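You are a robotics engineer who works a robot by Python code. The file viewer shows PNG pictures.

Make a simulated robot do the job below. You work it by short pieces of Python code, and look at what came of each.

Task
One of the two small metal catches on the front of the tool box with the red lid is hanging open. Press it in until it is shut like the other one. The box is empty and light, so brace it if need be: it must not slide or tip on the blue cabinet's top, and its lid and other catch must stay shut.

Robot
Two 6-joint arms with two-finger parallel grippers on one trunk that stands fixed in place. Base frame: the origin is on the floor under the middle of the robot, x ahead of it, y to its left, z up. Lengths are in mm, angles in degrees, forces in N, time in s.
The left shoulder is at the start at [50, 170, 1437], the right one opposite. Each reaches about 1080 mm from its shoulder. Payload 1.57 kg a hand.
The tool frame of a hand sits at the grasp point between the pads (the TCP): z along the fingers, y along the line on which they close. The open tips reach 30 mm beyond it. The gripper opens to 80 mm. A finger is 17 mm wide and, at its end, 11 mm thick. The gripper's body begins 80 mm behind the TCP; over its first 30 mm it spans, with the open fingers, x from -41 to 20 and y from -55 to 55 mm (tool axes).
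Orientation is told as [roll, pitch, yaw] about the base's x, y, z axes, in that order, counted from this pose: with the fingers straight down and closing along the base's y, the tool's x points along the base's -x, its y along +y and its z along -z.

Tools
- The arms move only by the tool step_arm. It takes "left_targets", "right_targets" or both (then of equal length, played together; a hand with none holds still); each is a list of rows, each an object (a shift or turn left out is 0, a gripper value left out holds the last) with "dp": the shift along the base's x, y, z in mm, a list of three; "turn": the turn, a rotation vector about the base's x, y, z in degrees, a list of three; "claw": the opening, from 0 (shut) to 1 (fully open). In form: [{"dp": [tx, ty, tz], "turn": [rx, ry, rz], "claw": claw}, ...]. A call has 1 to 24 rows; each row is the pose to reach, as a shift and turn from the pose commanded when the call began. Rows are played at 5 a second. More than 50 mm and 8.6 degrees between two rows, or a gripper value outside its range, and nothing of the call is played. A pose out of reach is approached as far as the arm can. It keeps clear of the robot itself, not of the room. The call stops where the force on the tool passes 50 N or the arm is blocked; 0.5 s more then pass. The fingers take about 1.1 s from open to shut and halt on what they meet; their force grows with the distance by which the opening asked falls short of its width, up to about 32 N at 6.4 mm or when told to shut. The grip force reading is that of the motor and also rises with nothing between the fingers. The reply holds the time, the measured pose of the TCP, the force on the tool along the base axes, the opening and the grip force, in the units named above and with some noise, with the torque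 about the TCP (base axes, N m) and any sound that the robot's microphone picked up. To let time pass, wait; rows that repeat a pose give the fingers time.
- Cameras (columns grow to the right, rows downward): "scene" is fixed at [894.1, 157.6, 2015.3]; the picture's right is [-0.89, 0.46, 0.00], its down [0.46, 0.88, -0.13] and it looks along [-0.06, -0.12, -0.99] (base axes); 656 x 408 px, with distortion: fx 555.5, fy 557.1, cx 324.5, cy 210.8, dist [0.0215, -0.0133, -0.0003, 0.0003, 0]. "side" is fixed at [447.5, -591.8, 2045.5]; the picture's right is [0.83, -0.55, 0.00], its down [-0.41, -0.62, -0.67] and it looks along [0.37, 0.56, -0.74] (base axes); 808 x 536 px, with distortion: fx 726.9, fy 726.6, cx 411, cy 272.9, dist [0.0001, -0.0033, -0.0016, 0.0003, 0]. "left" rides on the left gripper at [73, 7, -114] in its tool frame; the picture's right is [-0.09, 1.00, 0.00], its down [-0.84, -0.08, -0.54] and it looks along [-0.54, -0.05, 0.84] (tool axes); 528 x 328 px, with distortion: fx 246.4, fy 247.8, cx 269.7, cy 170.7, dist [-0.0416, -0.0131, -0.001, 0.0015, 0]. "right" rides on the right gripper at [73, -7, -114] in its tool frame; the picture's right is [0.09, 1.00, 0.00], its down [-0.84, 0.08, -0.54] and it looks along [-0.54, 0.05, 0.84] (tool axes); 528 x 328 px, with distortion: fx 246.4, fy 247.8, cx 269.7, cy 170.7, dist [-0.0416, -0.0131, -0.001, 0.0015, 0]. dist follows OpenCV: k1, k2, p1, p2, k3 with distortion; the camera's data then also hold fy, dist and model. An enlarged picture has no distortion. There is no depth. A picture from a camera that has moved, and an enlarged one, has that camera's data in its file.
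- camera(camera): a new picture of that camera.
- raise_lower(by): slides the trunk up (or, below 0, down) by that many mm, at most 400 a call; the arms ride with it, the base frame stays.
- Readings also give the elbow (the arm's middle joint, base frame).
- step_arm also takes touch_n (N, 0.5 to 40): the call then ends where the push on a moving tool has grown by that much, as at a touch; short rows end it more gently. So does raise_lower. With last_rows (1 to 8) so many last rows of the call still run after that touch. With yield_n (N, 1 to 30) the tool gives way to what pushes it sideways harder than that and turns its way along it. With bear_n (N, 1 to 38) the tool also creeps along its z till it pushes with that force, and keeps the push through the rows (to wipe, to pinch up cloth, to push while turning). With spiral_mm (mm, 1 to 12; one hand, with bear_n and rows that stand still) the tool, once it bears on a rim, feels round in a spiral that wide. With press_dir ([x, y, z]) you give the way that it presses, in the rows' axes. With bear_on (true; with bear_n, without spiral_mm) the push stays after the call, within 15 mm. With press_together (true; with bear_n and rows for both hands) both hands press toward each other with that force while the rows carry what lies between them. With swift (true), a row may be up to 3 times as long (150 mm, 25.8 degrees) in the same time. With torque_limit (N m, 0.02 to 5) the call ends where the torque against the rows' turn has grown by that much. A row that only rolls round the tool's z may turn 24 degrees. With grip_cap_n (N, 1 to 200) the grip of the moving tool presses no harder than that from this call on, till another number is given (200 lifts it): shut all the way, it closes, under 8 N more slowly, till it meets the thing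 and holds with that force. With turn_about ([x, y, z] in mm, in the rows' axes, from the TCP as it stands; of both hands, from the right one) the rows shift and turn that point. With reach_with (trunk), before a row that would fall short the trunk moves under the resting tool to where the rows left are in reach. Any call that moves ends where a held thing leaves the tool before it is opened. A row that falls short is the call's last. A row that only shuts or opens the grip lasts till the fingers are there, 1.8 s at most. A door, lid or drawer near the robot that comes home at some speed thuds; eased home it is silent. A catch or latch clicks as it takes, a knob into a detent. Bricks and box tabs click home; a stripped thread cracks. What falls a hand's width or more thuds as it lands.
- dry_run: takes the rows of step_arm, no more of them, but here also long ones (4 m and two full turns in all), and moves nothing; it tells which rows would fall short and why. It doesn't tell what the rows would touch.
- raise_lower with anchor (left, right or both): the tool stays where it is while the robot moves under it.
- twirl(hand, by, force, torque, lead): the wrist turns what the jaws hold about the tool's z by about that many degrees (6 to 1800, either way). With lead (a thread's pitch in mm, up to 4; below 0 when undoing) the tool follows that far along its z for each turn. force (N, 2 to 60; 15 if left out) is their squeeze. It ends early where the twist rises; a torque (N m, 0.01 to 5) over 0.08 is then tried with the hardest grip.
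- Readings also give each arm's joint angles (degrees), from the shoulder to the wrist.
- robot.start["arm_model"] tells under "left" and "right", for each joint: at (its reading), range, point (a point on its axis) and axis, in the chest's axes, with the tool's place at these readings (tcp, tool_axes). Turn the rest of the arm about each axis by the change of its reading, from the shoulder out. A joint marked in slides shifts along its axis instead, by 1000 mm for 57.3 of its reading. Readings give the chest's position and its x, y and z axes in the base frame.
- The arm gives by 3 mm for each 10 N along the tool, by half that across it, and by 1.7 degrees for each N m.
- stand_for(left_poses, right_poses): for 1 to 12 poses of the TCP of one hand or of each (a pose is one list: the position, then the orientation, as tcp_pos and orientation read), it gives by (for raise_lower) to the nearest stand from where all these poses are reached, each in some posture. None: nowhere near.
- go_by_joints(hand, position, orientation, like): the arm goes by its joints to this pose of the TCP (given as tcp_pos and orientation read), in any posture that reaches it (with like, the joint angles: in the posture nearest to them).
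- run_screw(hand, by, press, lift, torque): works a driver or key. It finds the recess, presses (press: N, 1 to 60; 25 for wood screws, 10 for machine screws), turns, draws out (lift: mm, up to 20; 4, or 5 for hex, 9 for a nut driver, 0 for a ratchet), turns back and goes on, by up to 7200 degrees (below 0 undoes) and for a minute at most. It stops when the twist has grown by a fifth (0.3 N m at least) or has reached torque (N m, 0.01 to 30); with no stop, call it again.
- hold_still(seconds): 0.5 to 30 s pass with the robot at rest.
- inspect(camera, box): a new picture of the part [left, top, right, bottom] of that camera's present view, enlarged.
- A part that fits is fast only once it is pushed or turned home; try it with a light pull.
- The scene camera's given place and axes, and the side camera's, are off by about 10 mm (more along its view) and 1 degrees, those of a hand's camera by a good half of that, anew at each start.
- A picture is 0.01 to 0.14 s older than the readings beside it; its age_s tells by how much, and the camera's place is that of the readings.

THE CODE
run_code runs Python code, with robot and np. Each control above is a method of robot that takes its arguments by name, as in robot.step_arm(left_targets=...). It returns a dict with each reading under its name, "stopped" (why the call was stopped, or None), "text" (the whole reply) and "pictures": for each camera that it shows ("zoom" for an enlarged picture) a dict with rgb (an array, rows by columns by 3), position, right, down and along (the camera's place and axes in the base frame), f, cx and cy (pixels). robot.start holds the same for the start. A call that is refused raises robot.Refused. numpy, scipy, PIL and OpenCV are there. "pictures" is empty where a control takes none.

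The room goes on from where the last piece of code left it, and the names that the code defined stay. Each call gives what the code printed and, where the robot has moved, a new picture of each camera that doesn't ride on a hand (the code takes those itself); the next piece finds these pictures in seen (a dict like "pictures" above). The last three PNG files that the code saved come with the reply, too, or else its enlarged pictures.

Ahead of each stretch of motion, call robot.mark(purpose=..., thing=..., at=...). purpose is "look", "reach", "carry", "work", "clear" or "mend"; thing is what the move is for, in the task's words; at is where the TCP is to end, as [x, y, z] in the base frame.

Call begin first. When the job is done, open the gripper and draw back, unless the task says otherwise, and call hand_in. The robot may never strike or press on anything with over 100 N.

Request:
begin()

```text
The code runs in /workdir/runs/start0.
time: 0.0
left_tcp_pos: [686.9, 384.5, 1216.2]
left_orientation: [-0.1, -0.1, 0.1]
left_ft_force: [-0.2, 0.3, 0.6]
left_ft_torque: [-0.05, 0.01, -0.01]
left_width: 79.9
left_grip_force: 0.1
left_joint angles: [18.6, 0.0, 5.9, 9.6, 0.0, -89.9, -18.6]
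left_elbow: [591.3, 353.5, 1436.8]
right_tcp_pos: [654.2, -93.2, 1215.5]
right_orientation: [0.0, 0.1, 0.0]
right_ft_force: [0.4, 0.0, 0.3]
right_ft_torque: [0.01, 0.01, 0.03]
right_width: 79.9
right_grip_force: 0.0
right_joint angles: [-7.2, 0.0, 6.0, 6.0, 0.0, -90.0, 7.2]
right_elbow: [552.3, -107.0, 1434.8]
trunk travel left (down, up): [-942.0, 28.0]
chest position: [1.1, 1.2, 1436.7]
chest axes: [[1.0, 0.0, -0.0006], [0.0, 1.0, -0.0004], [0.0006, 0.0004, 1.0]]
at 0 s; pictures: scene, side
```

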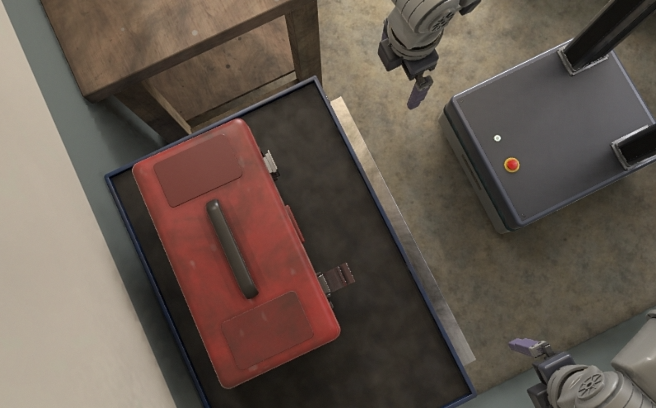

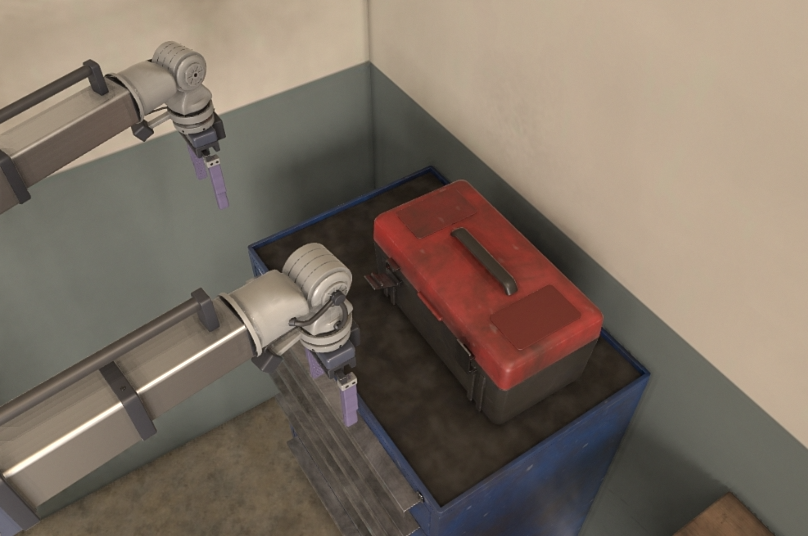

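```python
import numpy as np, cv2
from PIL import Image
print(robot.start.keys())
print(robot.start['arm_model'])
def sv(p,name): Image.fromarray(np.asarray(p['rgb']).astype(np.uint8)).save(name)
def info(p): print({k:(np.round(v,4).tolist() if hasattr(v,'__len__') and not isinstance(v,str) else v) for k,v in p.items() if k!='rgb'}, p['rgb'].shape)
for k,p in robot.start['pictures'].items(): print(k); info(p)
z1=robot.inspect(camera='scene',box=[290,240,380,320])['pictures']['zoom']; sv(z1,'z1.png'); info(z1)
z2=robot.inspect(camera='side',box=[345,245,425,320])['pictures']['zoom']; sv(z2,'z2.png'); info(z2)
z3=robot.inspect(camera='side',box=[430,325,510,410])['pictures']['zoom']; sv(z3,'z3.png'); info(z3)
```

```text
dict_keys(['stopped', 'text', 'time', 'left_tcp_pos', 'left_orientation', 'left_ft_force', 'left_ft_torque', 'left_width', 'left_grip_force', 'left_joint angles', 'left_elbow', 'right_tcp_pos', 'right_orientation', 'right_ft_force', 'right_ft_torque', 'right_width', 'right_grip_force', 'right_joint angles', 'right_elbow', 'trunk travel left (down, up)', 'chest position', 'chest axes', 'pictures', 'arm_model'])
{'left': {'at': [18.62, 0.0, 5.92, 9.6, -0.02, -89.95, -18.6], 'range': [[-107.0, 107.0], [0.0, 0.0], [0.0, 14.0], [0.0, 14.0], [-164.0, 164.0], [-115.0, 115.0], [-172.0, 172.0]], 'point': [[49.2, 169.5, -109.2], [49.1, 169.4, 0.8], [412.4, 291.8, 1.0], [590.2, 351.7, 1.2], [590.2, 351.7, 1.2], [684.9, 383.6, 1.2], [685.0, 383.7, -63.8]], 'axis': [[-0.0006, -0.0004, 1.0], [0.0, 0.0, 0.0], [0.9477, 0.3193, 0.0007], [0.9477, 0.3193, 0.0007], [-0.9477, -0.3193, -0.0007], [0.3193, -0.9477, -0.0005], [-0.0013, -0.001, 1.0]], 'slides': [False, False, True, True, False, False, False], 'tcp': [685.2, 383.8, -218.8], 'tool_axes': [[-1.0, -0.0004, -0.0013], [-0.0004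, 1.0, 0.001], [0.0013, 0.001, -1.0]]}, 'right': {'at': [-7.15, 0.0, 5.97, 5.97, 0.0, -90.0, 7.15], 'range': [[-107.0, 107.0], [0.0, 0.0], [0.0, 14.0], [0.0, 14.0], [-164.0, 164.0], [-115.0, 115.0], [-172.0, 172.0]], 'point': [[49.2, -170.5, -109.4], [49.1, -170.6, 0.6], [430.4, -122.7, 0.9], [553.6, -107.3, 1.0], [553.6, -107.3, 1.0], [652.9, -94.8, 1.0], [652.9, -94.8, -64.0]], 'axis': [[0.0006, 0.0004, -1.0], [0.0, 0.0, 0.0], [0.9922, 0.1245, 0.0007], [0.9922, 0.1245, 0.0007], [0.9922, 0.1245, 0.0007], [0.1245, -0.9922, -0.0003], [0.0006, 0.0004, -1.0]], 'slides': [False, False, True, True, False, False, False], 'tcp': [653.0, -94.8, -219.0], 'tool_axes': [[-1.0, 0.0, -0.0006], [0.0, 1.0, 0.0004], [0.0006, 0.0004, -1.0]]}}
scene
{'position': [894.1, 157.6, 2015.3], 'right': [-0.8864, 0.4628, 0.0], 'down': [0.4587, 0.8785, -0.1334], 'along': [-0.0617, -0.1182, -0.9911], 'f': 555.5, 'cx': 324.5, 'cy': 210.8, 'fy': 557.1, 'dist': [0.0215, -0.0133, -0.0003, 0.0003, 0.0], 'model': 'radial', 'age_s': 0.076} (408, 656, 3)
right
{'position': [581.9, -100.5, 1330.6], 'right': [-0.0933, 0.9957, -0.001], 'down': [0.8361, 0.0789, 0.5429], 'along': [0.5405, 0.0497, -0.8398], 'f': 246.4, 'cx': 269.7, 'cy': 170.7, 'fy': 247.8, 'dist': [-0.0416, -0.0131, -0.001, 0.0015, 0.0], 'model': 'radial', 'age_s': 0.02} (328, 528, 3)
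left
{'position': [612.9, 391.7, 1330.9], 'right': [0.0928, 0.9957, -0.0002], 'down': [0.8368, -0.0779, 0.542], 'along': [0.5396, -0.0505, -0.8404], 'f': 246.4, 'cx': 269.7, 'cy': 170.7, 'fy': 247.8, 'dist': [-0.0416, -0.0131, -0.001, 0.0015, 0.0], 'model': 'radial', 'age_s': 0.027} (328, 528, 3)
side
{'position': [447.5, -591.8, 2045.5], 'right': [0.8323, -0.5543, 0.0], 'down': [-0.4128, -0.6199, -0.6673], 'along': [0.3698, 0.5554, -0.7448], 'f': 726.9, 'cx': 411.0, 'cy': 272.9, 'fy': 726.6, 'dist': [0.0001, -0.0033, -0.0016, 0.0003, 0.0], 'model': 'radial', 'age_s': 0.064} (536, 808, 3)
{'position': [894.1, 157.6, 2015.3], 'right': [-0.8864, 0.4628, 0.0], 'down': [0.4587, 0.8785, -0.1334], 'along': [-0.0617, -0.1182, -0.9911], 'f': 2866.9, 'cx': 273.9, 'cy': -150.2, 'age_s': 0.076} (412, 656, 3)
{'position': [447.5, -591.8, 2045.5], 'right': [0.8323, -0.5543, 0.0], 'down': [-0.4128, -0.6199, -0.6673], 'along': [0.3698, 0.5554, -0.7448], 'f': 5214.2, 'cx': 590.4, 'cy': 200.2, 'age_s': 0.064} (539, 808, 3)
{'position': [447.5, -591.8, 2045.5], 'right': [0.8323, -0.5543, 0.0], 'down': [-0.4128, -0.6199, -0.6673], 'along': [0.3698, 0.5554, -0.7448], 'f': 4602.0, 'cx': 30.4, 'cy': -330.4, 'age_s': 0.064} (539, 808, 3)
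at 0 s; pictures: z1.png, z2.png, z3.png
```

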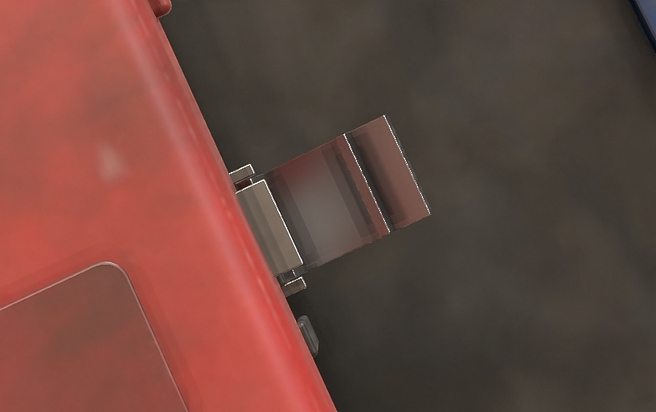

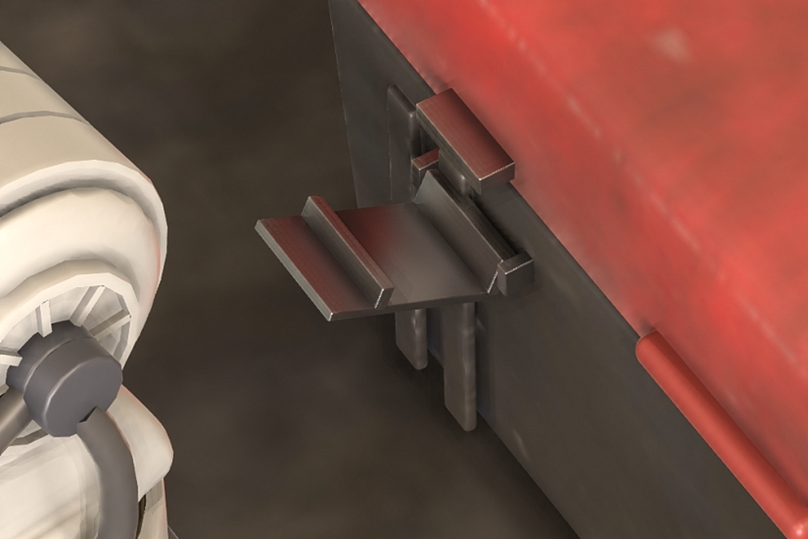

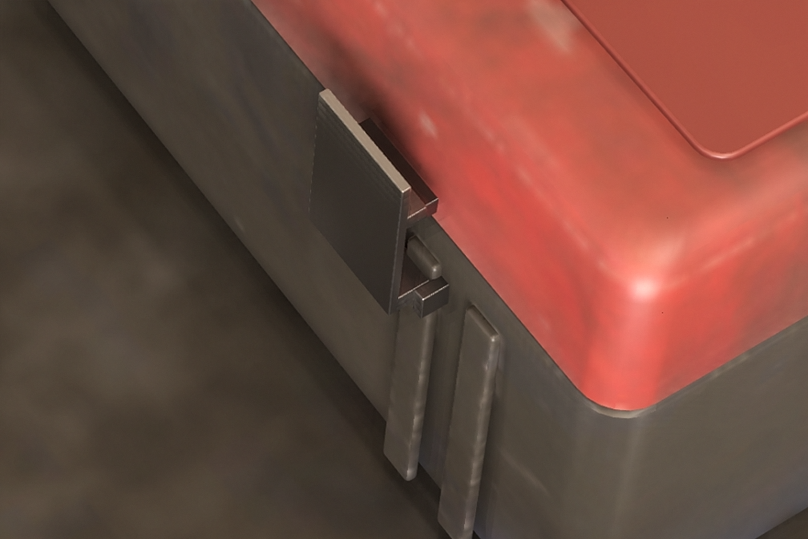

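```python
L0=robot.camera(camera='left')['pictures']['left']; R0=robot.camera(camera='right')['pictures']['right']
im=np.concatenate([L0['rgb'],R0['rgb']],0)
Image.fromarray(im.astype(np.uint8)).resize((1056,1312),Image.LANCZOS).save('h.png')
z4=robot.inspect(camera='scene',box=[230,125,320,195])['pictures']['zoom']; sv(z4,'z4.png'); info(z4)
z5=robot.inspect(camera='side',box=[340,160,660,440])['pictures']['zoom']; sv(z5,'z5.png'); info(z5)
```

```text
{'position': [894.1, 157.6, 2015.3], 'right': [-0.8864, 0.4628, 0.0], 'down': [0.4587, 0.8785, -0.1334], 'along': [-0.0617, -0.1182, -0.9911], 'f': 3278.8, 'cx': 620.0, 'cy': 504.6, 'age_s': 0.076} (412, 656, 3)
{'position': [447.5, -591.8, 2045.5], 'right': [0.8323, -0.5543, 0.0], 'down': [-0.4128, -0.6199, -0.6673], 'along': [0.3698, 0.5554, -0.7448], 'f': 1396.8, 'cx': 232.8, 'cy': 216.7, 'age_s': 0.064} (539, 808, 3)
at 0 s; pictures: h.png, z4.png, z5.png
```

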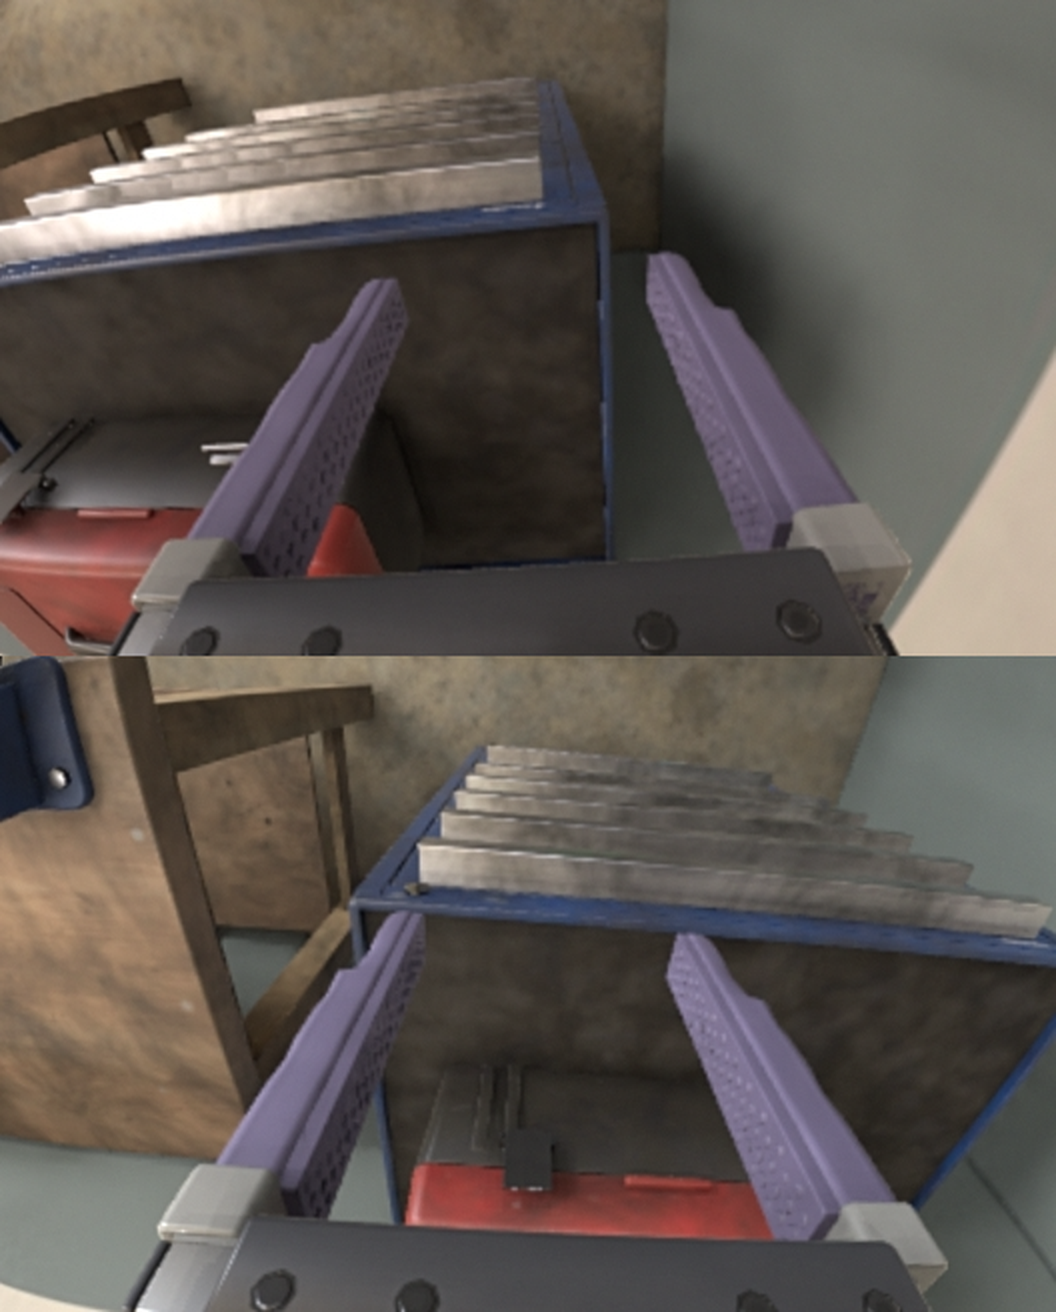

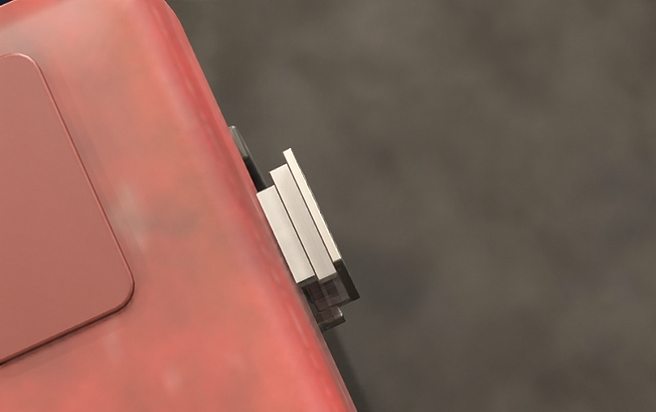

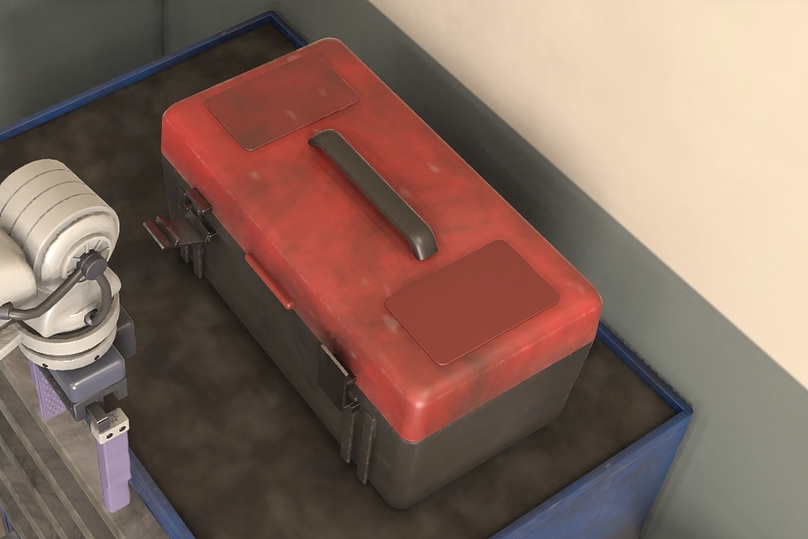

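```python
S0=robot.start['pictures']['scene']; D0=robot.start['pictures']['side']
def ray(p,u,v):
    f=p['f']; fy=p.get('fy',f)
    if 'dist' in p and p['dist'] is not None:
        K=np.array([[f,0,p['cx']],[0,fy,p['cy']],[0,0,1.]])
        x,y=cv2.undistortPoints(np.array([[[u,v]]],float),K,np.array(p['dist'],float))[0,0]
    else: x,y=(u-p['cx'])/f,(v-p['cy'])/fy
    d=x*np.array(p['right'])+y*np.array(p['down'])+np.array(p['along'])
    return np.array(p['position'],float),d/np.linalg.norm(d)
def tri(*obs):
    A=np.zeros((3,3));b=np.zeros(3);rs=[ray(*o) for o in obs]
    for o,d in rs:
        M=np.eye(3)-np.outer(d,d);A+=M;b+=M@o
    X=np.linalg.solve(A,b)
    return np.round(X,1),[round(float(np.linalg.norm(np.cross(X-o,d))),1) for o,d in rs]
def proj(p,X):
    X=np.array(X,float)-np.array(p['position']);x=X@p['right'];y=X@p['down'];z=X@p['along']
    x/=z;y/=z
    if 'dist' in p:
        k1,k2,p1,p2,k3=p['dist'];r2=x*x+y*y;k=1+k1*r2+k2*r2*r2+k3*r2**3
        x,y=x*k+2*p1*x*y+p2*(r2+2*x*x),y*k+p1*(r2+2*y*y)+2*p2*x*y
    return np.array([p['f']*x+p['cx'],p.get('fy',p['f'])*y+p['cy']])
print('tip -y',tri((z1,385,116),(z2,330,315)))
print('tip +y',tri((z1,430,213),(z2,258,221)))
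print('rib -y',tri((z1,345,134),(z2,384,290)))
print('rib +y',tri((z1,389,232),(z2,309,197)))
print('keeper -y',tri((z1,264,180),(z2,481,180)))
print('keeper +y',tri((z1,302,263),(z2,417,103)))
print('shut top -y out',tri((z4,290,149),(z3,403,193)))
print('shut top +y out',tri((z4,342,259),(z3,320,93)))
zr=robot.inspect(camera='right',box=[220,210,320,290])['pictures']['zoom']; sv(zr,'zr.png'); info(zr)
zl=robot.inspect(camera='left',box=[0,190,200,320])['pictures']['zoom']; sv(zl,'zl.png'); info(zl)
zs=robot.inspect(camera='scene',box=[90,60,500,408])['pictures']['zoom']; sv(zs,'zs.png'); info(zs)
```

```text
tip -y (array([ 849.2,  137. , 1077.8]), [5.9, 5.9])
tip +y (array([ 850.5,  171.8, 1079.1]), [5.3, 5.3])
rib -y (array([ 863.8,  136. , 1078.7]), [6.3, 6.3])
rib +y (array([ 865. ,  171.1, 1079.6]), [5.2, 5.2])
keeper -y (array([ 893.9,  137.5, 1098.9]), [5.9, 5.9])
keeper +y (array([ 894.7,  166.6, 1100.1]), [5.2, 5.2])
shut top -y out (array([ 881.7,  -87.8, 1113.9]), [9.7, 9.7])
shut top +y out (array([ 882.7,  -52.4, 1114.8]), [9.3, 9.3])
{'position': [581.9, -100.5, 1330.6], 'right': [-0.0933, 0.9957, -0.001], 'down': [0.8361, 0.0789, 0.5429], 'along': [0.5405, 0.0497, -0.8398], 'f': 995.7, 'cx': 263.3, 'cy': -158.1, 'age_s': 0.02} (328, 528, 3)
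{'position': [612.9, 391.7, 1330.9], 'right': [0.0928, 0.9957, -0.0002], 'down': [0.8368, -0.0779, 0.542], 'along': [0.5396, -0.0505, -0.8404], 'f': 507.0, 'cx': 669.9, 'cy': -39.7, 'age_s': 0.027} (328, 528, 3)
{'position': [894.1, 157.6, 2015.3], 'right': [-0.8864, 0.4628, 0.0], 'down': [0.4587, 0.8785, -0.1334], 'along': [-0.0617, -0.1182, -0.9911], 'f': 660.3, 'cx': 362.8, 'cy': 178.3, 'age_s': 0.076} (412, 656, 3)
at 0 s; pictures: zr.png, zl.png, zs.png
```

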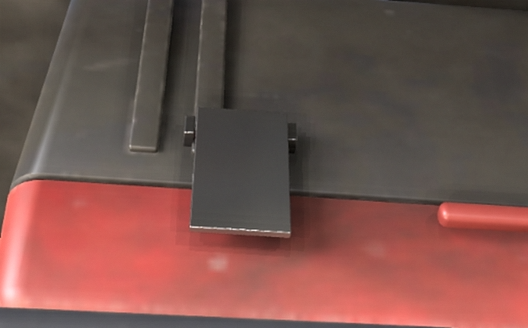

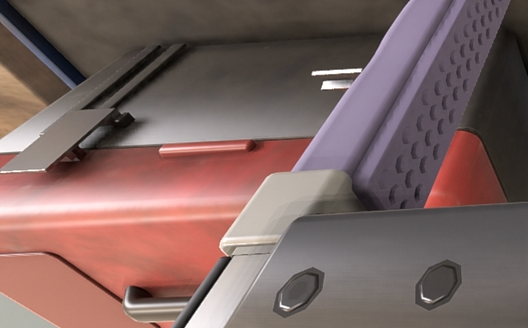

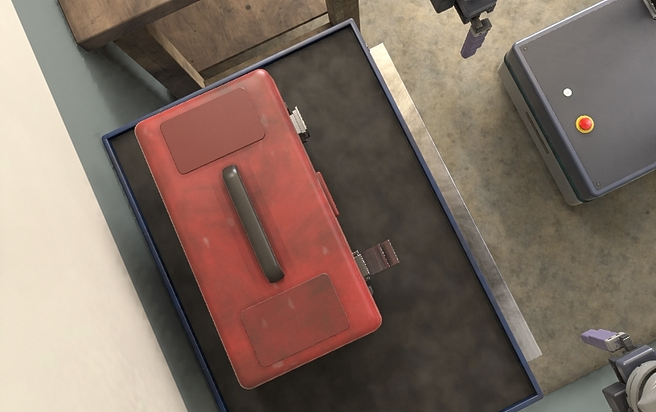

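```python
def zoom(cam,box): return robot.inspect(camera=cam,box=box)['pictures']['zoom']
def tips(r,h):
    from scipy.spatial.transform import Rotation as Rot
    R=Rot.from_euler('xyz',r[h+'_orientation'],degrees=True).as_matrix()@np.diag([-1,1,-1.])
    p=np.array(r[h+'_tcp_pos']);w=r[h+'_width']/2
    return {(s,a,b):p+R@np.array([a*8.5,s*(w+b*11),30]) for s in(-1,1) for a in(-1,1) for b in(0,1)}
def ann(p,pts,name=None):
    im=np.ascontiguousarray(p['rgb']).astype(np.uint8).copy()
    for X in pts:
        u,v=proj(p,X);cv2.circle(im,(int(round(u)),int(round(v))),2,(0,255,0),-1)
    if name: Image.fromarray(im).save(name)
    return im
tl=tips(robot.start,'left');tr=tips(robot.start,'right')
a1=zoom('scene',[385,55,465,120]);a2=zoom('scene',[495,320,575,380])
a3=zoom('side',[170,135,260,215]);a4=zoom('side',[290,340,390,435])
Image.fromarray(np.concatenate([ann(a1,tr.values()),ann(a2,tl.values())],0)).save('a.png')
Image.fromarray(np.concatenate([ann(a3,tl.values()),ann(a4,tr.values())],0)).save('b.png')
```

```text
at 0 s; pictures: a.png, b.png
```

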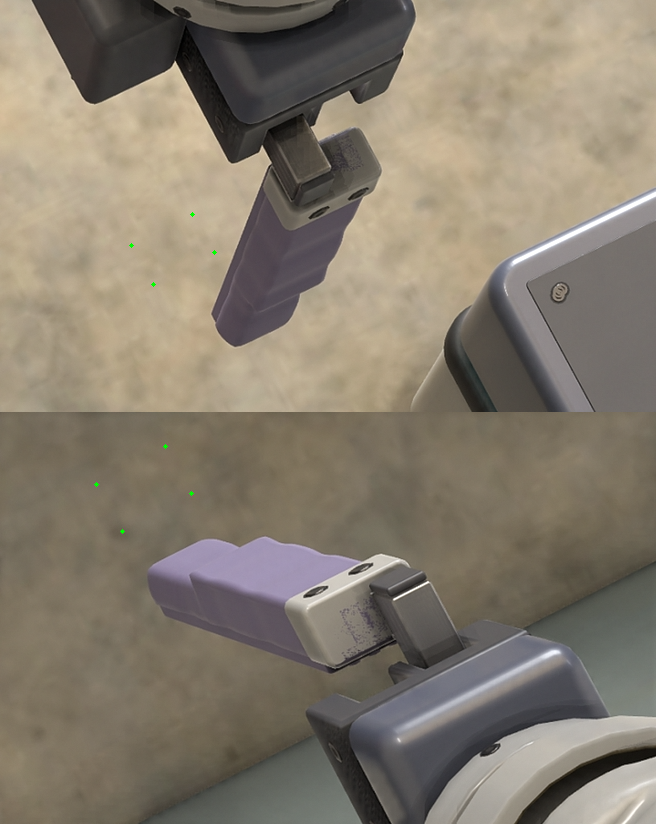

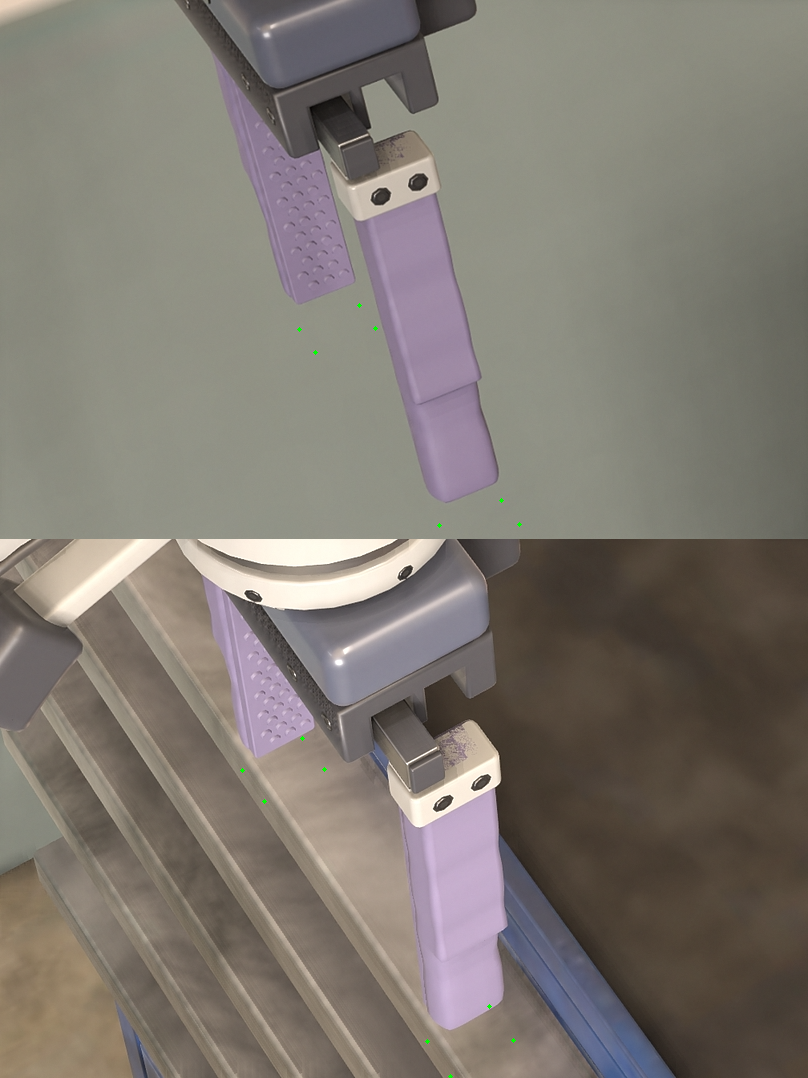

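```python
def zc(cam,u,v,h=20): 
    return zoom(cam,[max(0,u-h),max(0,v-h),u+h,v+h])
C={}
C['s_mm']=zc('scene',316,78,34);C['s_pm']=zc('scene',107,177,34);C['s_mp']=zc('scene',475,374,34)
C['d_mm']=zc('side',439,490,45);C['d_pm']=zc('side',648,375,45);C['d_mp']=zc('side',250,246,45)
C['r_mm']=zc('right',180,124,28);C['l_mp']=zc('left',301,105,28)
def tile(ps,n,w=656,h=412):
    out=np.zeros((h*((len(ps)+n-1)//n),w*n,3),np.uint8)
    for i,p in enumerate(ps):
        a=p['rgb'];out[(i//n)*h:(i//n)*h+a.shape[0],(i%n)*w:(i%n)*w+a.shape[1]]=a
    return Image.fromarray(out)
tile([C['s_mm'],C['s_pm'],C['s_mp']],1).save('a.png')
tile([C['d_mm'],C['d_pm'],C['d_mp']],1,808,539).save('b.png')
tile([C['r_mm'],C['l_mp']],1,528,328).save('c.png')
```

```text
at 0 s; pictures: a.png, b.png, c.png
```

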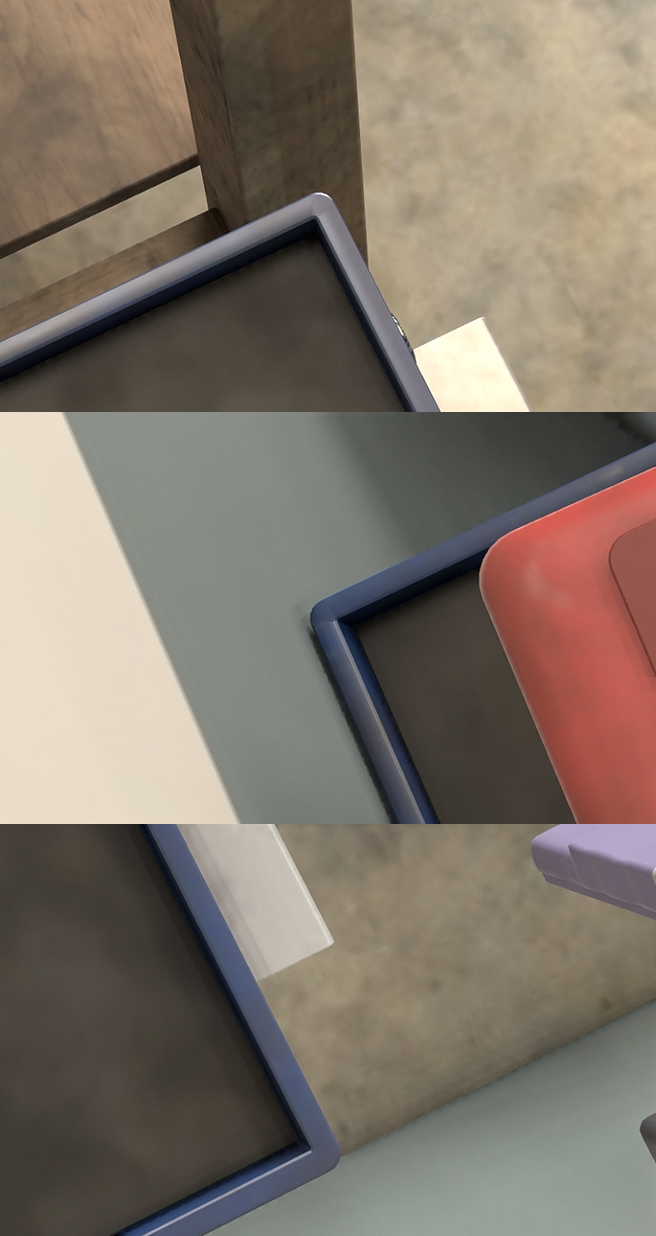

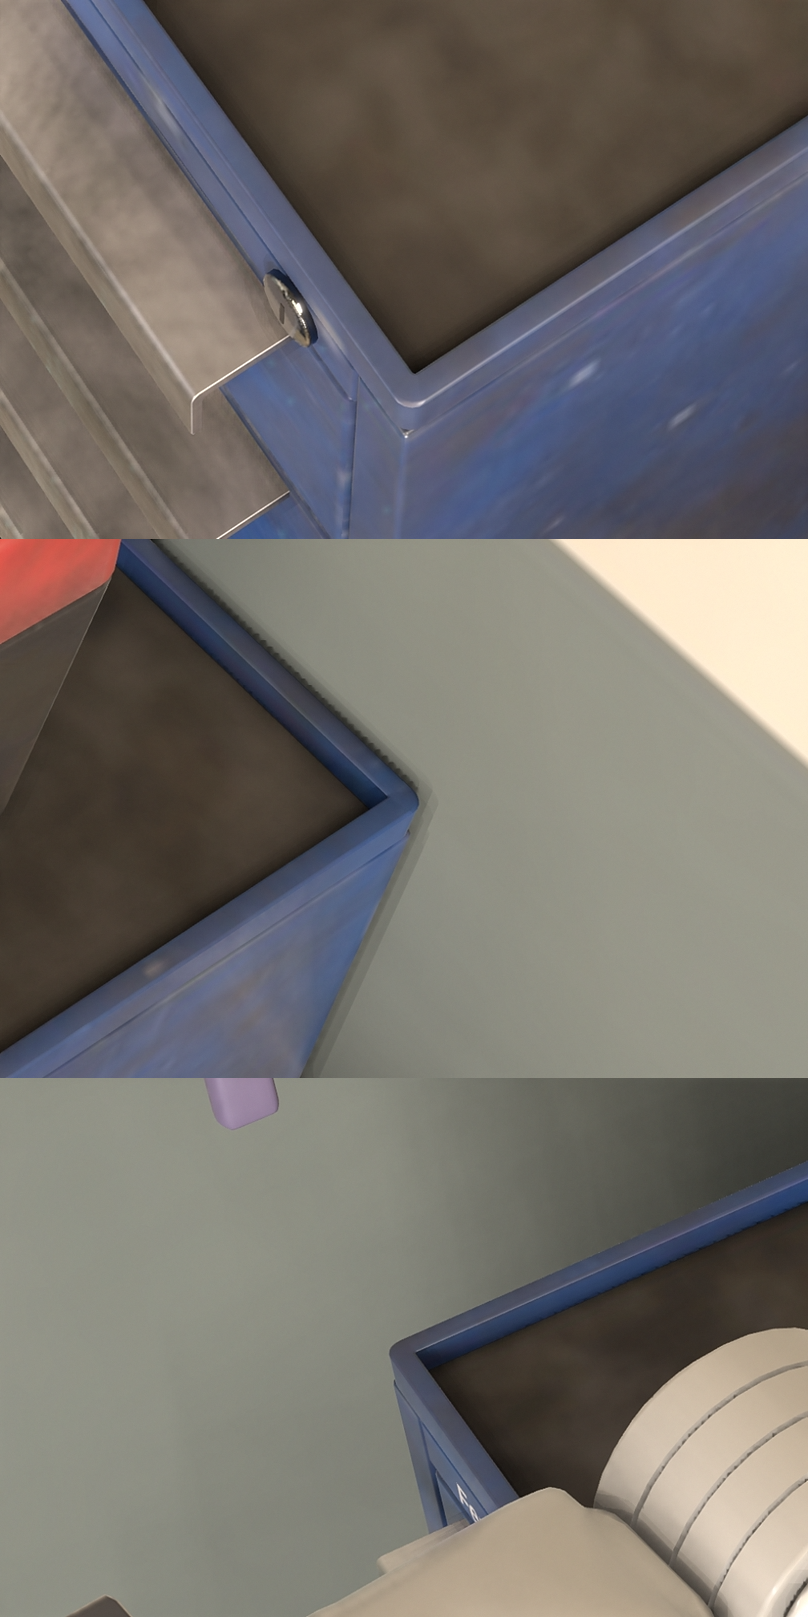

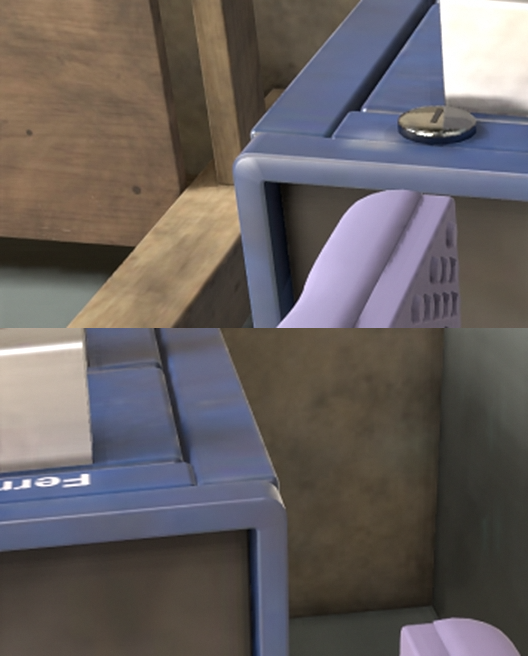

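```python
C['rf1']=zc('right',205,145,28);C['rf2']=zc('right',345,155,28);C['lf1']=zc('left',195,155,28);C['lf2']=zc('left',332,142,28)
im=np.concatenate([np.concatenate([ann(C['rf1'],tr.values()),ann(C['rf2'],tr.values())],1),np.concatenate([ann(C['lf1'],tl.values()),ann(C['lf2'],tl.values())],1)],0)
Image.fromarray(im).save('a.png')
C['lsh']=zoom('left',[0,215,60,270]); sv(C['lsh'],'b.png')
C['rsh']=zoom('right',[235,225,295,275]); sv(C['rsh'],'c.png')
```

```text
at 0 s; pictures: a.png, b.png, c.png
```

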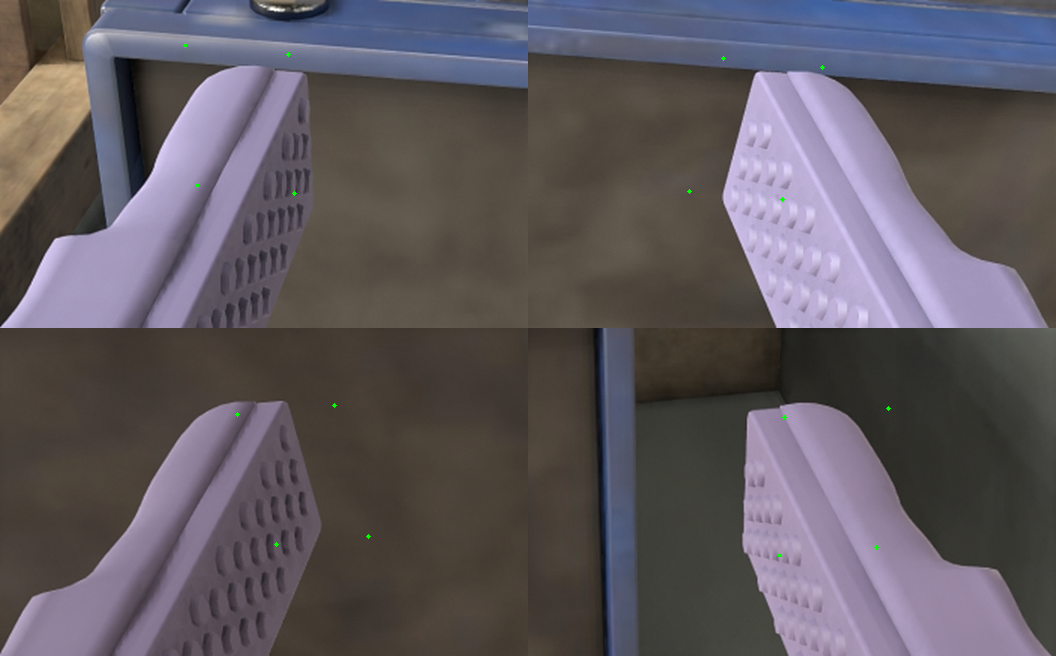

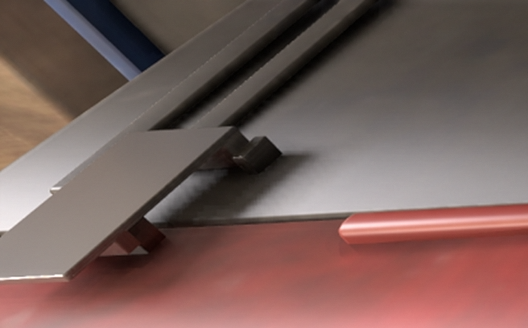

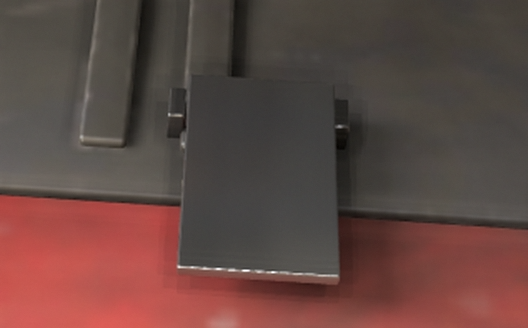

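```python
from scipy.spatial.transform import Rotation as Rot
from scipy.optimize import least_squares
known=[('right',C['rf1'],306,72,tr[(-1,1,0)],.3),('right',C['rf1'],313,205,tr[(-1,-1,0)],.3),('right',C['rf2'],228,72,tr[(1,1,0)],.3),('right',C['rf2'],194,198,tr[(1,-1,0)],.3),
('left',C['lf1'],287,73,tl[(-1,1,0)],.3),('left',C['lf1'],322,198,tl[(-1,-1,0)],.3),('left',C['lf2'],220,83,tl[(1,1,0)],.3),('left',C['lf2'],215,220,tl[(1,-1,0)],.3),
('side',a3,298,303,tl[(1,1,0)],1),('side',a3,355,282,tl[(1,-1,0)],1),('side',a4,255,218,tr[(1,1,0)],1),('side',a4,313,190,tr[(1,-1,0)],1),
('side',a3,443,505,tl[(-1,1,1)],2),('side',a3,500,484,tl[(-1,-1,1)],2),('side',a4,445,493,tr[(-1,1,1)],2),('side',a4,505,465,tr[(-1,-1,1)],2),
('scene',a1,212,319,tr[(1,-1,0)],1),('scene',a1,234,349,tr[(1,-1,1)],2),('scene',a1,294,320,tr[(1,1,1)],2),
('scene',a2,162,203,tl[(-1,-1,0)],1),('scene',a2,145,158,tl[(-1,-1,1)],2),('scene',a2,212,124,tl[(-1,1,1)],2)]
P={'mm':[('scene',C['s_mm'],316,218),('side',C['d_mm'],414,373),('right',C['r_mm'],263,180)],
'pm':[('scene',C['s_pm'],339,209),('side',C['d_pm'],387,257)],
'mp':[('scene',C['s_mp'],307,324),('side',C['d_mp'],415,275),('left',C['l_mp'],255,200)],
'key':[('side',C['d_mm'],283,312),('right',C['r_mm'],436,118)],
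'hnd':[('scene',C['s_mm'],485,318),('side',C['d_mm'],193,396)],
'sh_t-':[('scene',z4,291,148),('side',z3,403,193),('right',C['rsh'],178,267)],
'sh_t+':[('scene',z4,342,258),('side',z3,320,93),('right',C['rsh'],339,277),('left',C['lsh'],66,277)],
'sh_b-':[('side',z3,390,314),('right',C['rsh'],191,75),('left',C['lsh'],128,131)],
'sh_b+':[('side',z3,309,218),('right',C['rsh'],334,85),('left',C['lsh'],233,127),('scene',z4,359,299)],
'tip-':[('scene',z1,385,116),('side',z2,331,314)],'tip+':[('scene',z1,430,213),('side',z2,258,221)],
'rib-':[('scene',z1,345,134),('side',z2,383,290)],'rib+':[('scene',z1,389,232),('side',z2,309,197)],
'kp-':[('scene',z1,264,180),('side',z2,481,180)],'kp+':[('scene',z1,302,263),('side',z2,417,103)],
}
cams=['scene','side','left','right']
def corr(p,c):
    q=dict(p);R=Rot.from_rotvec(np.radians(c[3:])).as_matrix()
    q['position']=np.array(p['position'])+c[:3]
    for k in('right','down','along'):q[k]=R@np.array(p[k])
    return q
def off(p,u,v,X):
    o,d=ray(p,u,v);e=np.array(X)-o;e=e-d*(e@d)
    r=np.array(p['right']);r=r-d*(r@d);r/=np.linalg.norm(r)
    return np.array([e@r,e@np.cross(d,r)])
names=list(P)
def res(x):
    cc={c:x[6*i:6*i+6] for i,c in enumerate(cams)};X=dict(zip(names,x[24:].reshape(-1,3)));r=[]
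    for c in cams:
        s=1 if c in('scene','side') else .6
        r+=list(cc[c][:3]/(8*s))+list(cc[c][3:]/(.8*s))
    for c,p,u,v,K,s in known: r+=list(off(corr(p,cc[c]),u,v,K)/max(s,.6))
    for n in names:
        for c,p,u,v in P[n]: r+=list(off(corr(p,cc[c]),u,v,X[n])/.6)
    r+=[(X['mm'][2]-X['pm'][2])/.7,(X['mm'][2]-X['mp'][2])/.7,(X['sh_t-'][2]-X['sh_t+'][2])/.5]
    return np.array(r)
x0=np.concatenate([np.zeros(24)]+[tri(*[o[1:] for o in P[n]])[0] for n in names])
so=least_squares(res,x0,loss='soft_l1');CC={c:so.x[6*i:6*i+6] for i,c in enumerate(cams)}
cov=np.linalg.inv(so.jac.T@so.jac);sd=np.sqrt(np.diag(cov))
np.set_printoptions(precision=2,suppress=True,linewidth=160)
print(CC,so.cost)
for i,n in enumerate(names):print(n,so.x[24+3*i:27+3*i],sd[24+3*i:27+3*i])
print(res(so.x))
```

```text
{'scene': array([-3.13, -3.55,  8.77, -0.77, -0.63,  1.72]), 'side': array([-4.3 ,  0.02, -1.84, -0.48,  0.  , -0.22]), 'left': array([ 0.91,  3.48, -2.04,  0.39, -0.44, -0.04]), 'right': array([-1.31, -2.19, -3.27,  0.01, -0.54, -0.46])} 13.92919706990326
mm [ 745.91 -231.45  969.3 ] [1.15 1.33 2.17]
pm [1188.82 -230.23  968.93] [2.33 1.79 2.32]
mp [746.15 430.84 969.34] [1.06 1.19 2.16]
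key [ 734.04 -189.72  944.61] [1.29 1.24 2.8 ]
hnd [ 704.66 -189.91  928.93] [1.29 1.34 2.71]
sh_t- [ 887.17 -102.86 1110.  ] [0.99 0.99 1.43]
sh_t+ [ 888.09  -67.13 1109.97] [0.95 0.98 1.43]
sh_b- [ 887.06 -102.84 1055.78] [1.19 1.12 1.76]
sh_b+ [ 888.06  -67.21 1055.6 ] [1.05 1.03 1.63]
tip- [ 851.58  122.1  1072.89] [0.87 0.89 1.74]
tip+ [ 852.28  157.13 1073.56] [0.87 0.9  1.77]
rib- [ 866.15  121.6  1072.91] [0.9  0.9  1.76]
rib+ [ 867.05  156.86 1073.52] [0.89 0.91 1.79]
kp- [ 896.68  124.14 1092.01] [0.92 0.93 1.75]
kp+ [ 897.09  153.45 1093.  ] [0.91 0.94 1.78]
[-0.39 -0.44  1.1  -0.97 -0.79  2.14 -0.54  0.   -0.23 -0.6   0.   -0.27  0.19  0.72 -0.43  0.81 -0.92 -0.08 -0.27 -0.46 -0.68  0.01 -1.12 -0.97  0.52 -0.71
  0.43  0.5  -0.32 -0.81 -0.6   0.61  0.01 -0.22  0.4   1.24 -0.32 -0.55 -0.11 -0.06 -0.28  0.36  0.59 -0.38 -0.19  0.7   0.36 -0.31 -0.31 -0.26  0.32 -0.86
 -0.37  0.1  -0.13 -0.77  0.02 -1.82 -0.15  0.15  0.08  0.09  0.63  0.5  -0.46 -0.02 -0.1  -0.2   0.    0.6   0.03  0.57 -0.04  0.03 -0.08 -0.62 -0.15 -0.68
  0.32 -0.11  0.32  0.16  0.22  0.11  0.17 -0.21 -0.04 -0.27 -0.56 -0.04 -0.56  0.02  0.34  0.25  0.21 -0.13 -0.31 -0.08 -0.11  0.81  0.26  0.07  0.07  0.38
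 -1.   -0.51 -0.33  0.62  0.09 -0.06  0.23  0.78  0.35 -0.09  0.12  0.25  0.33 -0.22  0.4  -0.46 -0.11 -0.01 -0.11  0.   -0.03 -0.   -0.03  0.   -0.26 -0.02
 -0.26  0.01  0.13  0.01  0.13 -0.   -0.24 -0.02 -0.24  0.01  0.03  0.    0.03 -0.    0.54 -0.05  0.05]
at 0 s; pictures: none, as the robot has not moved
```

```python
def cs(p):return corr(p,CC['scene'])
def cd(p):return corr(p,CC['side'])
def cl(p):return corr(p,CC['left'])
def cr(p):return corr(p,CC['right'])
def onpl(p,u,v,ax,val):
    o,d=ray(p,u,v);return o+d*(val-o[ax])/d[ax]
b1=zoom('scene',[120,110,310,260]);b2=zoom('scene',[180,250,370,400])
Image.fromarray(np.concatenate([b1['rgb'],b2['rgb']],0)).save('a.png')
b3=zoom('side',[360,170,530,310]);b4=zoom('side',[440,270,620,430])
Image.fromarray(np.concatenate([b3['rgb'],b4['rgb']],0)).save('b.png')
b5=zoom('side',[360,255,404,298]);print(b5['f']);sv(b5,'c.png')
for n,(u,v) in dict(tip_in=(331,314),tip_out=(331,321),base_out=(491,299),leg_top=(502,262),leg_bot=(488,294),rib_top=(383,290),rib_top2=(393,288),rib_bot=(376,307)).items():
    print(n,onpl(cd(z2),u,v,1,122))
for n,(u,v) in dict(top_out=(403,193),top_in=(411,190),bot_out=(390,314),hook_in=(408,216),leg=(399,297)).items():
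    print(n,onpl(cd(z3),u,v,1,-102.9))
```

```text
9090.2
tip_in [ 851.6   122.   1072.98]
tip_out [ 851.5  122.  1070.4]
base_out [ 897.87  122.   1048.46]
leg_top [ 901.28  122.   1060.46]
leg_bot [ 897.    122.   1050.95]
rib_top [ 866.57  122.   1072.26]
rib_top2 [ 869.44  122.   1071.15]
rib_bot [ 864.39  122.   1067.25]
top_out [ 886.98 -102.9  1110.06]
top_in [ 889.5  -102.9  1109.34]
bot_out [ 887.21 -102.9  1056.41]
hook_in [ 889.5  -102.9  1098.16]
leg [ 889.61 -102.9  1062.15]
at 0 s; pictures: a.png, b.png, c.png
```

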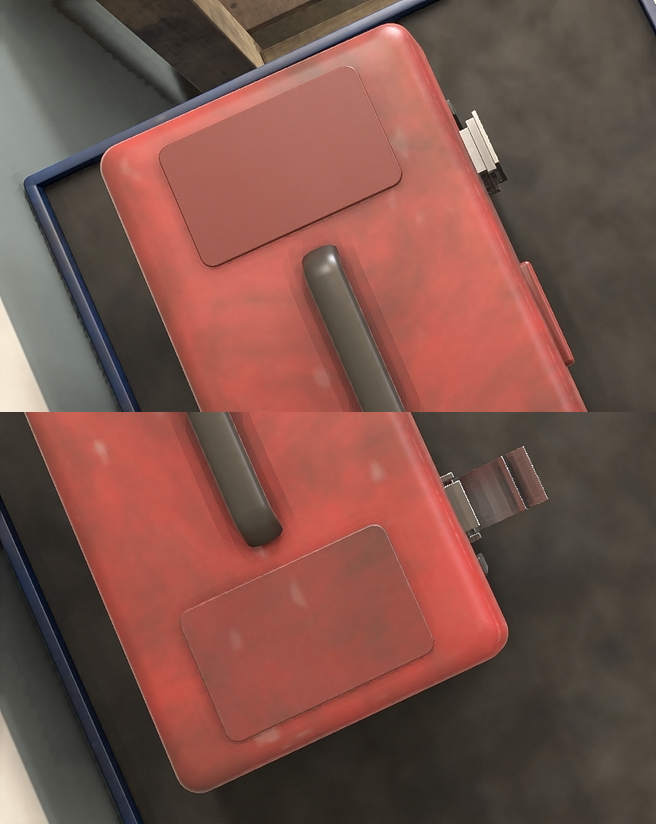

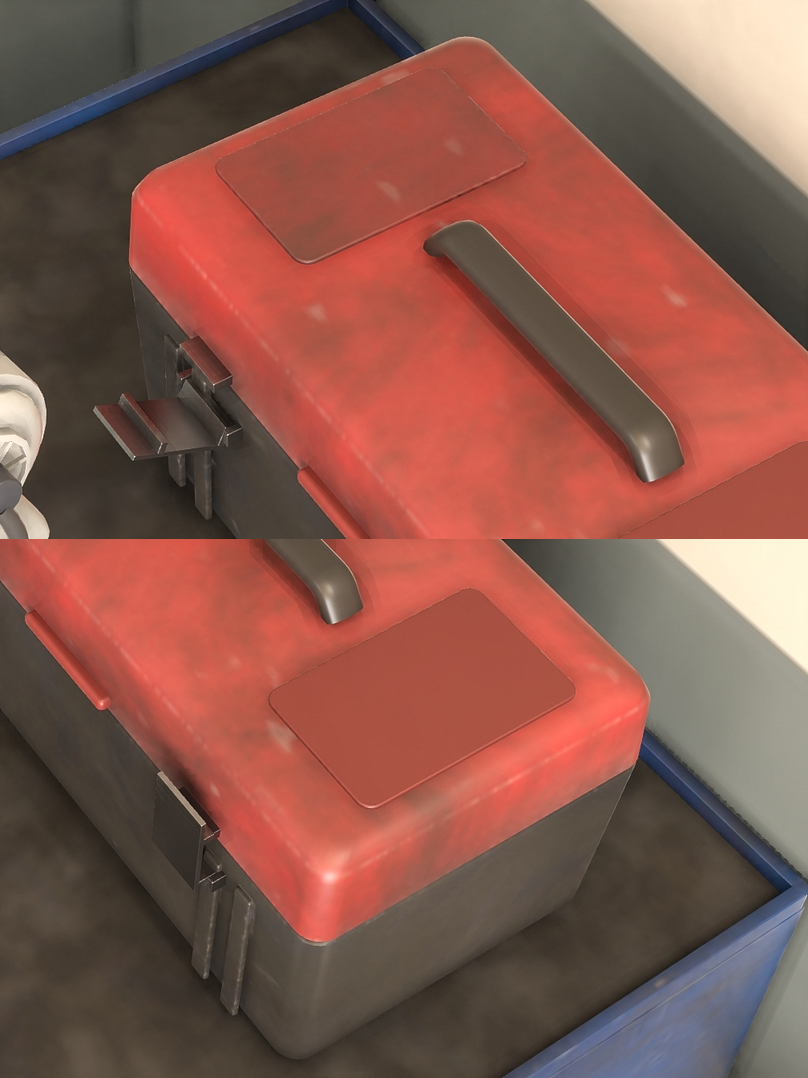

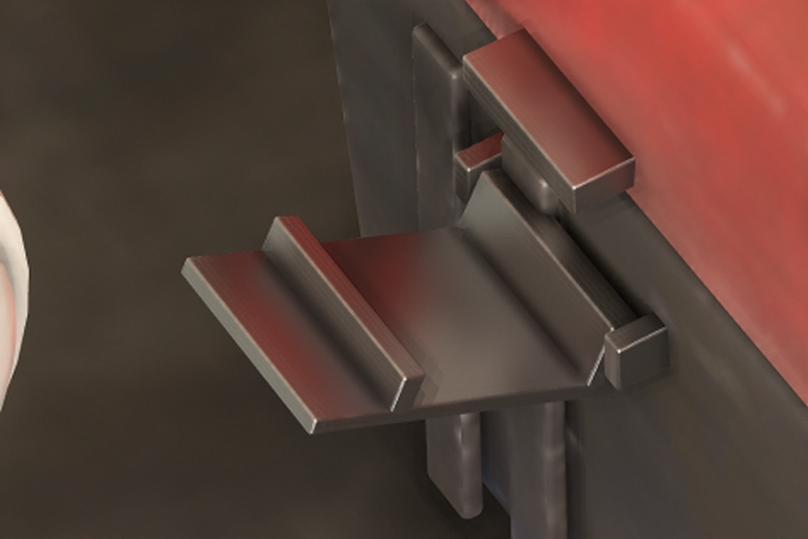

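```python
for n,s,d in [('+fi',(b2,382,114),(b3,305,262)),('+fo',(b2,431,240),(b3,217,168)),('+bo',(b2,232,327),(b3,445,68)),('+bi',(b2,182,200),(b3,525,160)),
 ('-fo',(b1,355,68),(b4,371,268)),('-fi',(b1,401,182),(b4,270,158)),('-bi',(b1,207,265),(b4,472,50)),('-bo',(b1,161,151),(b4,575,153)),
 ('handle+ top',(b2,265,120),(b3,465,228)),('handle- top',(b1,322,262),(b3,648,430))]:
    print(n,tri((cs(s[0]),*s[1:]),(cd(d[0]),*d[1:])))
for n,p,u,v in [('front',b1,440,80),('front',b1,510,240),('front',b2,425,28),('front',b2,500,195),('back',b1,110,200),('back',b1,190,385),('back',b2,40,35),('back',b2,165,340),('-y',b1,250,76),('+y',b2,350,316)]:
    print(n,onpl(cs(p),u,v,2,1125))
print('seam corner',onpl(cd(b4),315,404,2,1086), 'bottom',onpl(cd(b4),300,519,2,958))
print('hinge block', tri((cs(z1),284,287),(cd(b5),619,348)), tri((cs(z1),302,277),(cd(b5),607,333)), tri((cs(z1),306,287),(cd(b5),619,348)), tri((cs(z1),252,165),(cd(b5),457,155)),tri((cs(z1),254,173),(cd(b5),457,155)))
print('keeper',tri((cs(z1),264,180),(cd(b5),574,189)),tri((cs(z1),302,263),(cd(b5),462,58)),tri((cs(z1),237,192),(cd(b5),634,158)))
for n,(u,v) in dict(tip_in=(318,421),tip_out=(313,433),base_out=(596,395),leg_bot=(589,384),leg_top=(611,329)).items():
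    print(n,onpl(cd(b5),u,v,1,121.8))
print('tips',tri((cs(z1),385,116),(cd(b5),318,421)),tri((cs(z1),430,213),(cd(b5),187,259)))
```

```text
+fi (array([ 948.1,  129.1, 1138.5]), [1.1, 1.1])
+fo (array([ 952.5,  206. , 1133.4]), [0.4, 0.4])
+bo (array([1075.8,  198.8, 1139.6]), [2.2, 2.2])
+bi (array([1069.8,  123.9, 1141.8]), [0.1, 0.1])
-fo (array([ 942.4, -151.1, 1138.2]), [1.5, 1.5])
-fi (array([ 945.6,  -75.5, 1136.5]), [0.1, 0.1])
-bi (array([1068. ,  -79.3, 1139.2]), [0.8, 0.8])
-bo (array([1065.7, -154.4, 1139.2]), [0.3, 0.3])
handle+ top (array([1012. ,  101.4, 1147.1]), [4.9, 4.9])
handle- top (array([1004. ,  -47. , 1157.1]), [0.9, 0.9])
front [ 898.62 -125.26 1125.  ]
front [ 902.32  -17.74 1125.  ]
front [ 903.9    95.25 1125.  ]
front [ 906.55  200.7  1125.  ]
back [1108.4  -145.38 1125.  ]
back [1109.38  -22.19 1125.  ]
back [1109.29    0.08 1125.  ]
back [1114.39  190.55 1125.  ]
-y [1001.43 -178.42 1125.  ]
+y [1013.45  224.42 1125.  ]
seam corner [ 902.65 -170.98 1086.  ] bottom [ 915.58 -163.27  958.  ]
hinge block (array([ 913.5,  153.9, 1017.8]), [7.9, 7.9]) (array([ 908. ,  152.4, 1026.2]), [9.9, 9.9]) (array([ 909.8,  155.1, 1019.1]), [11.7, 11.7]) (array([ 889.1,  123.7, 1105.3]), [10.1, 10.1]) (array([ 890. ,  126. , 1102.6]), [9.7, 9.7])
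keeper (array([ 896.6,  124.2, 1092. ]), [0.0, 0.0]) (array([ 897. ,  153.5, 1092.3]), [0.2, 0.2]) (array([ 906.2,  123.8, 1092.9]), [0.2, 0.2])
tip_in [ 852.1   121.8  1073.19]
tip_out [ 851.2   121.8  1071.18]
base_out [ 898.22  121.8  1048.75]
leg_bot [ 897.06  121.8  1051.94]
leg_top [ 900.92  121.8  1061.52]
tips (array([ 851.8,  122. , 1073.2]), [0.3, 0.3]) (array([ 852.3,  157.1, 1073.9]), [0.0, 0.0])
at 0 s; pictures: none, as the robot has not moved
```

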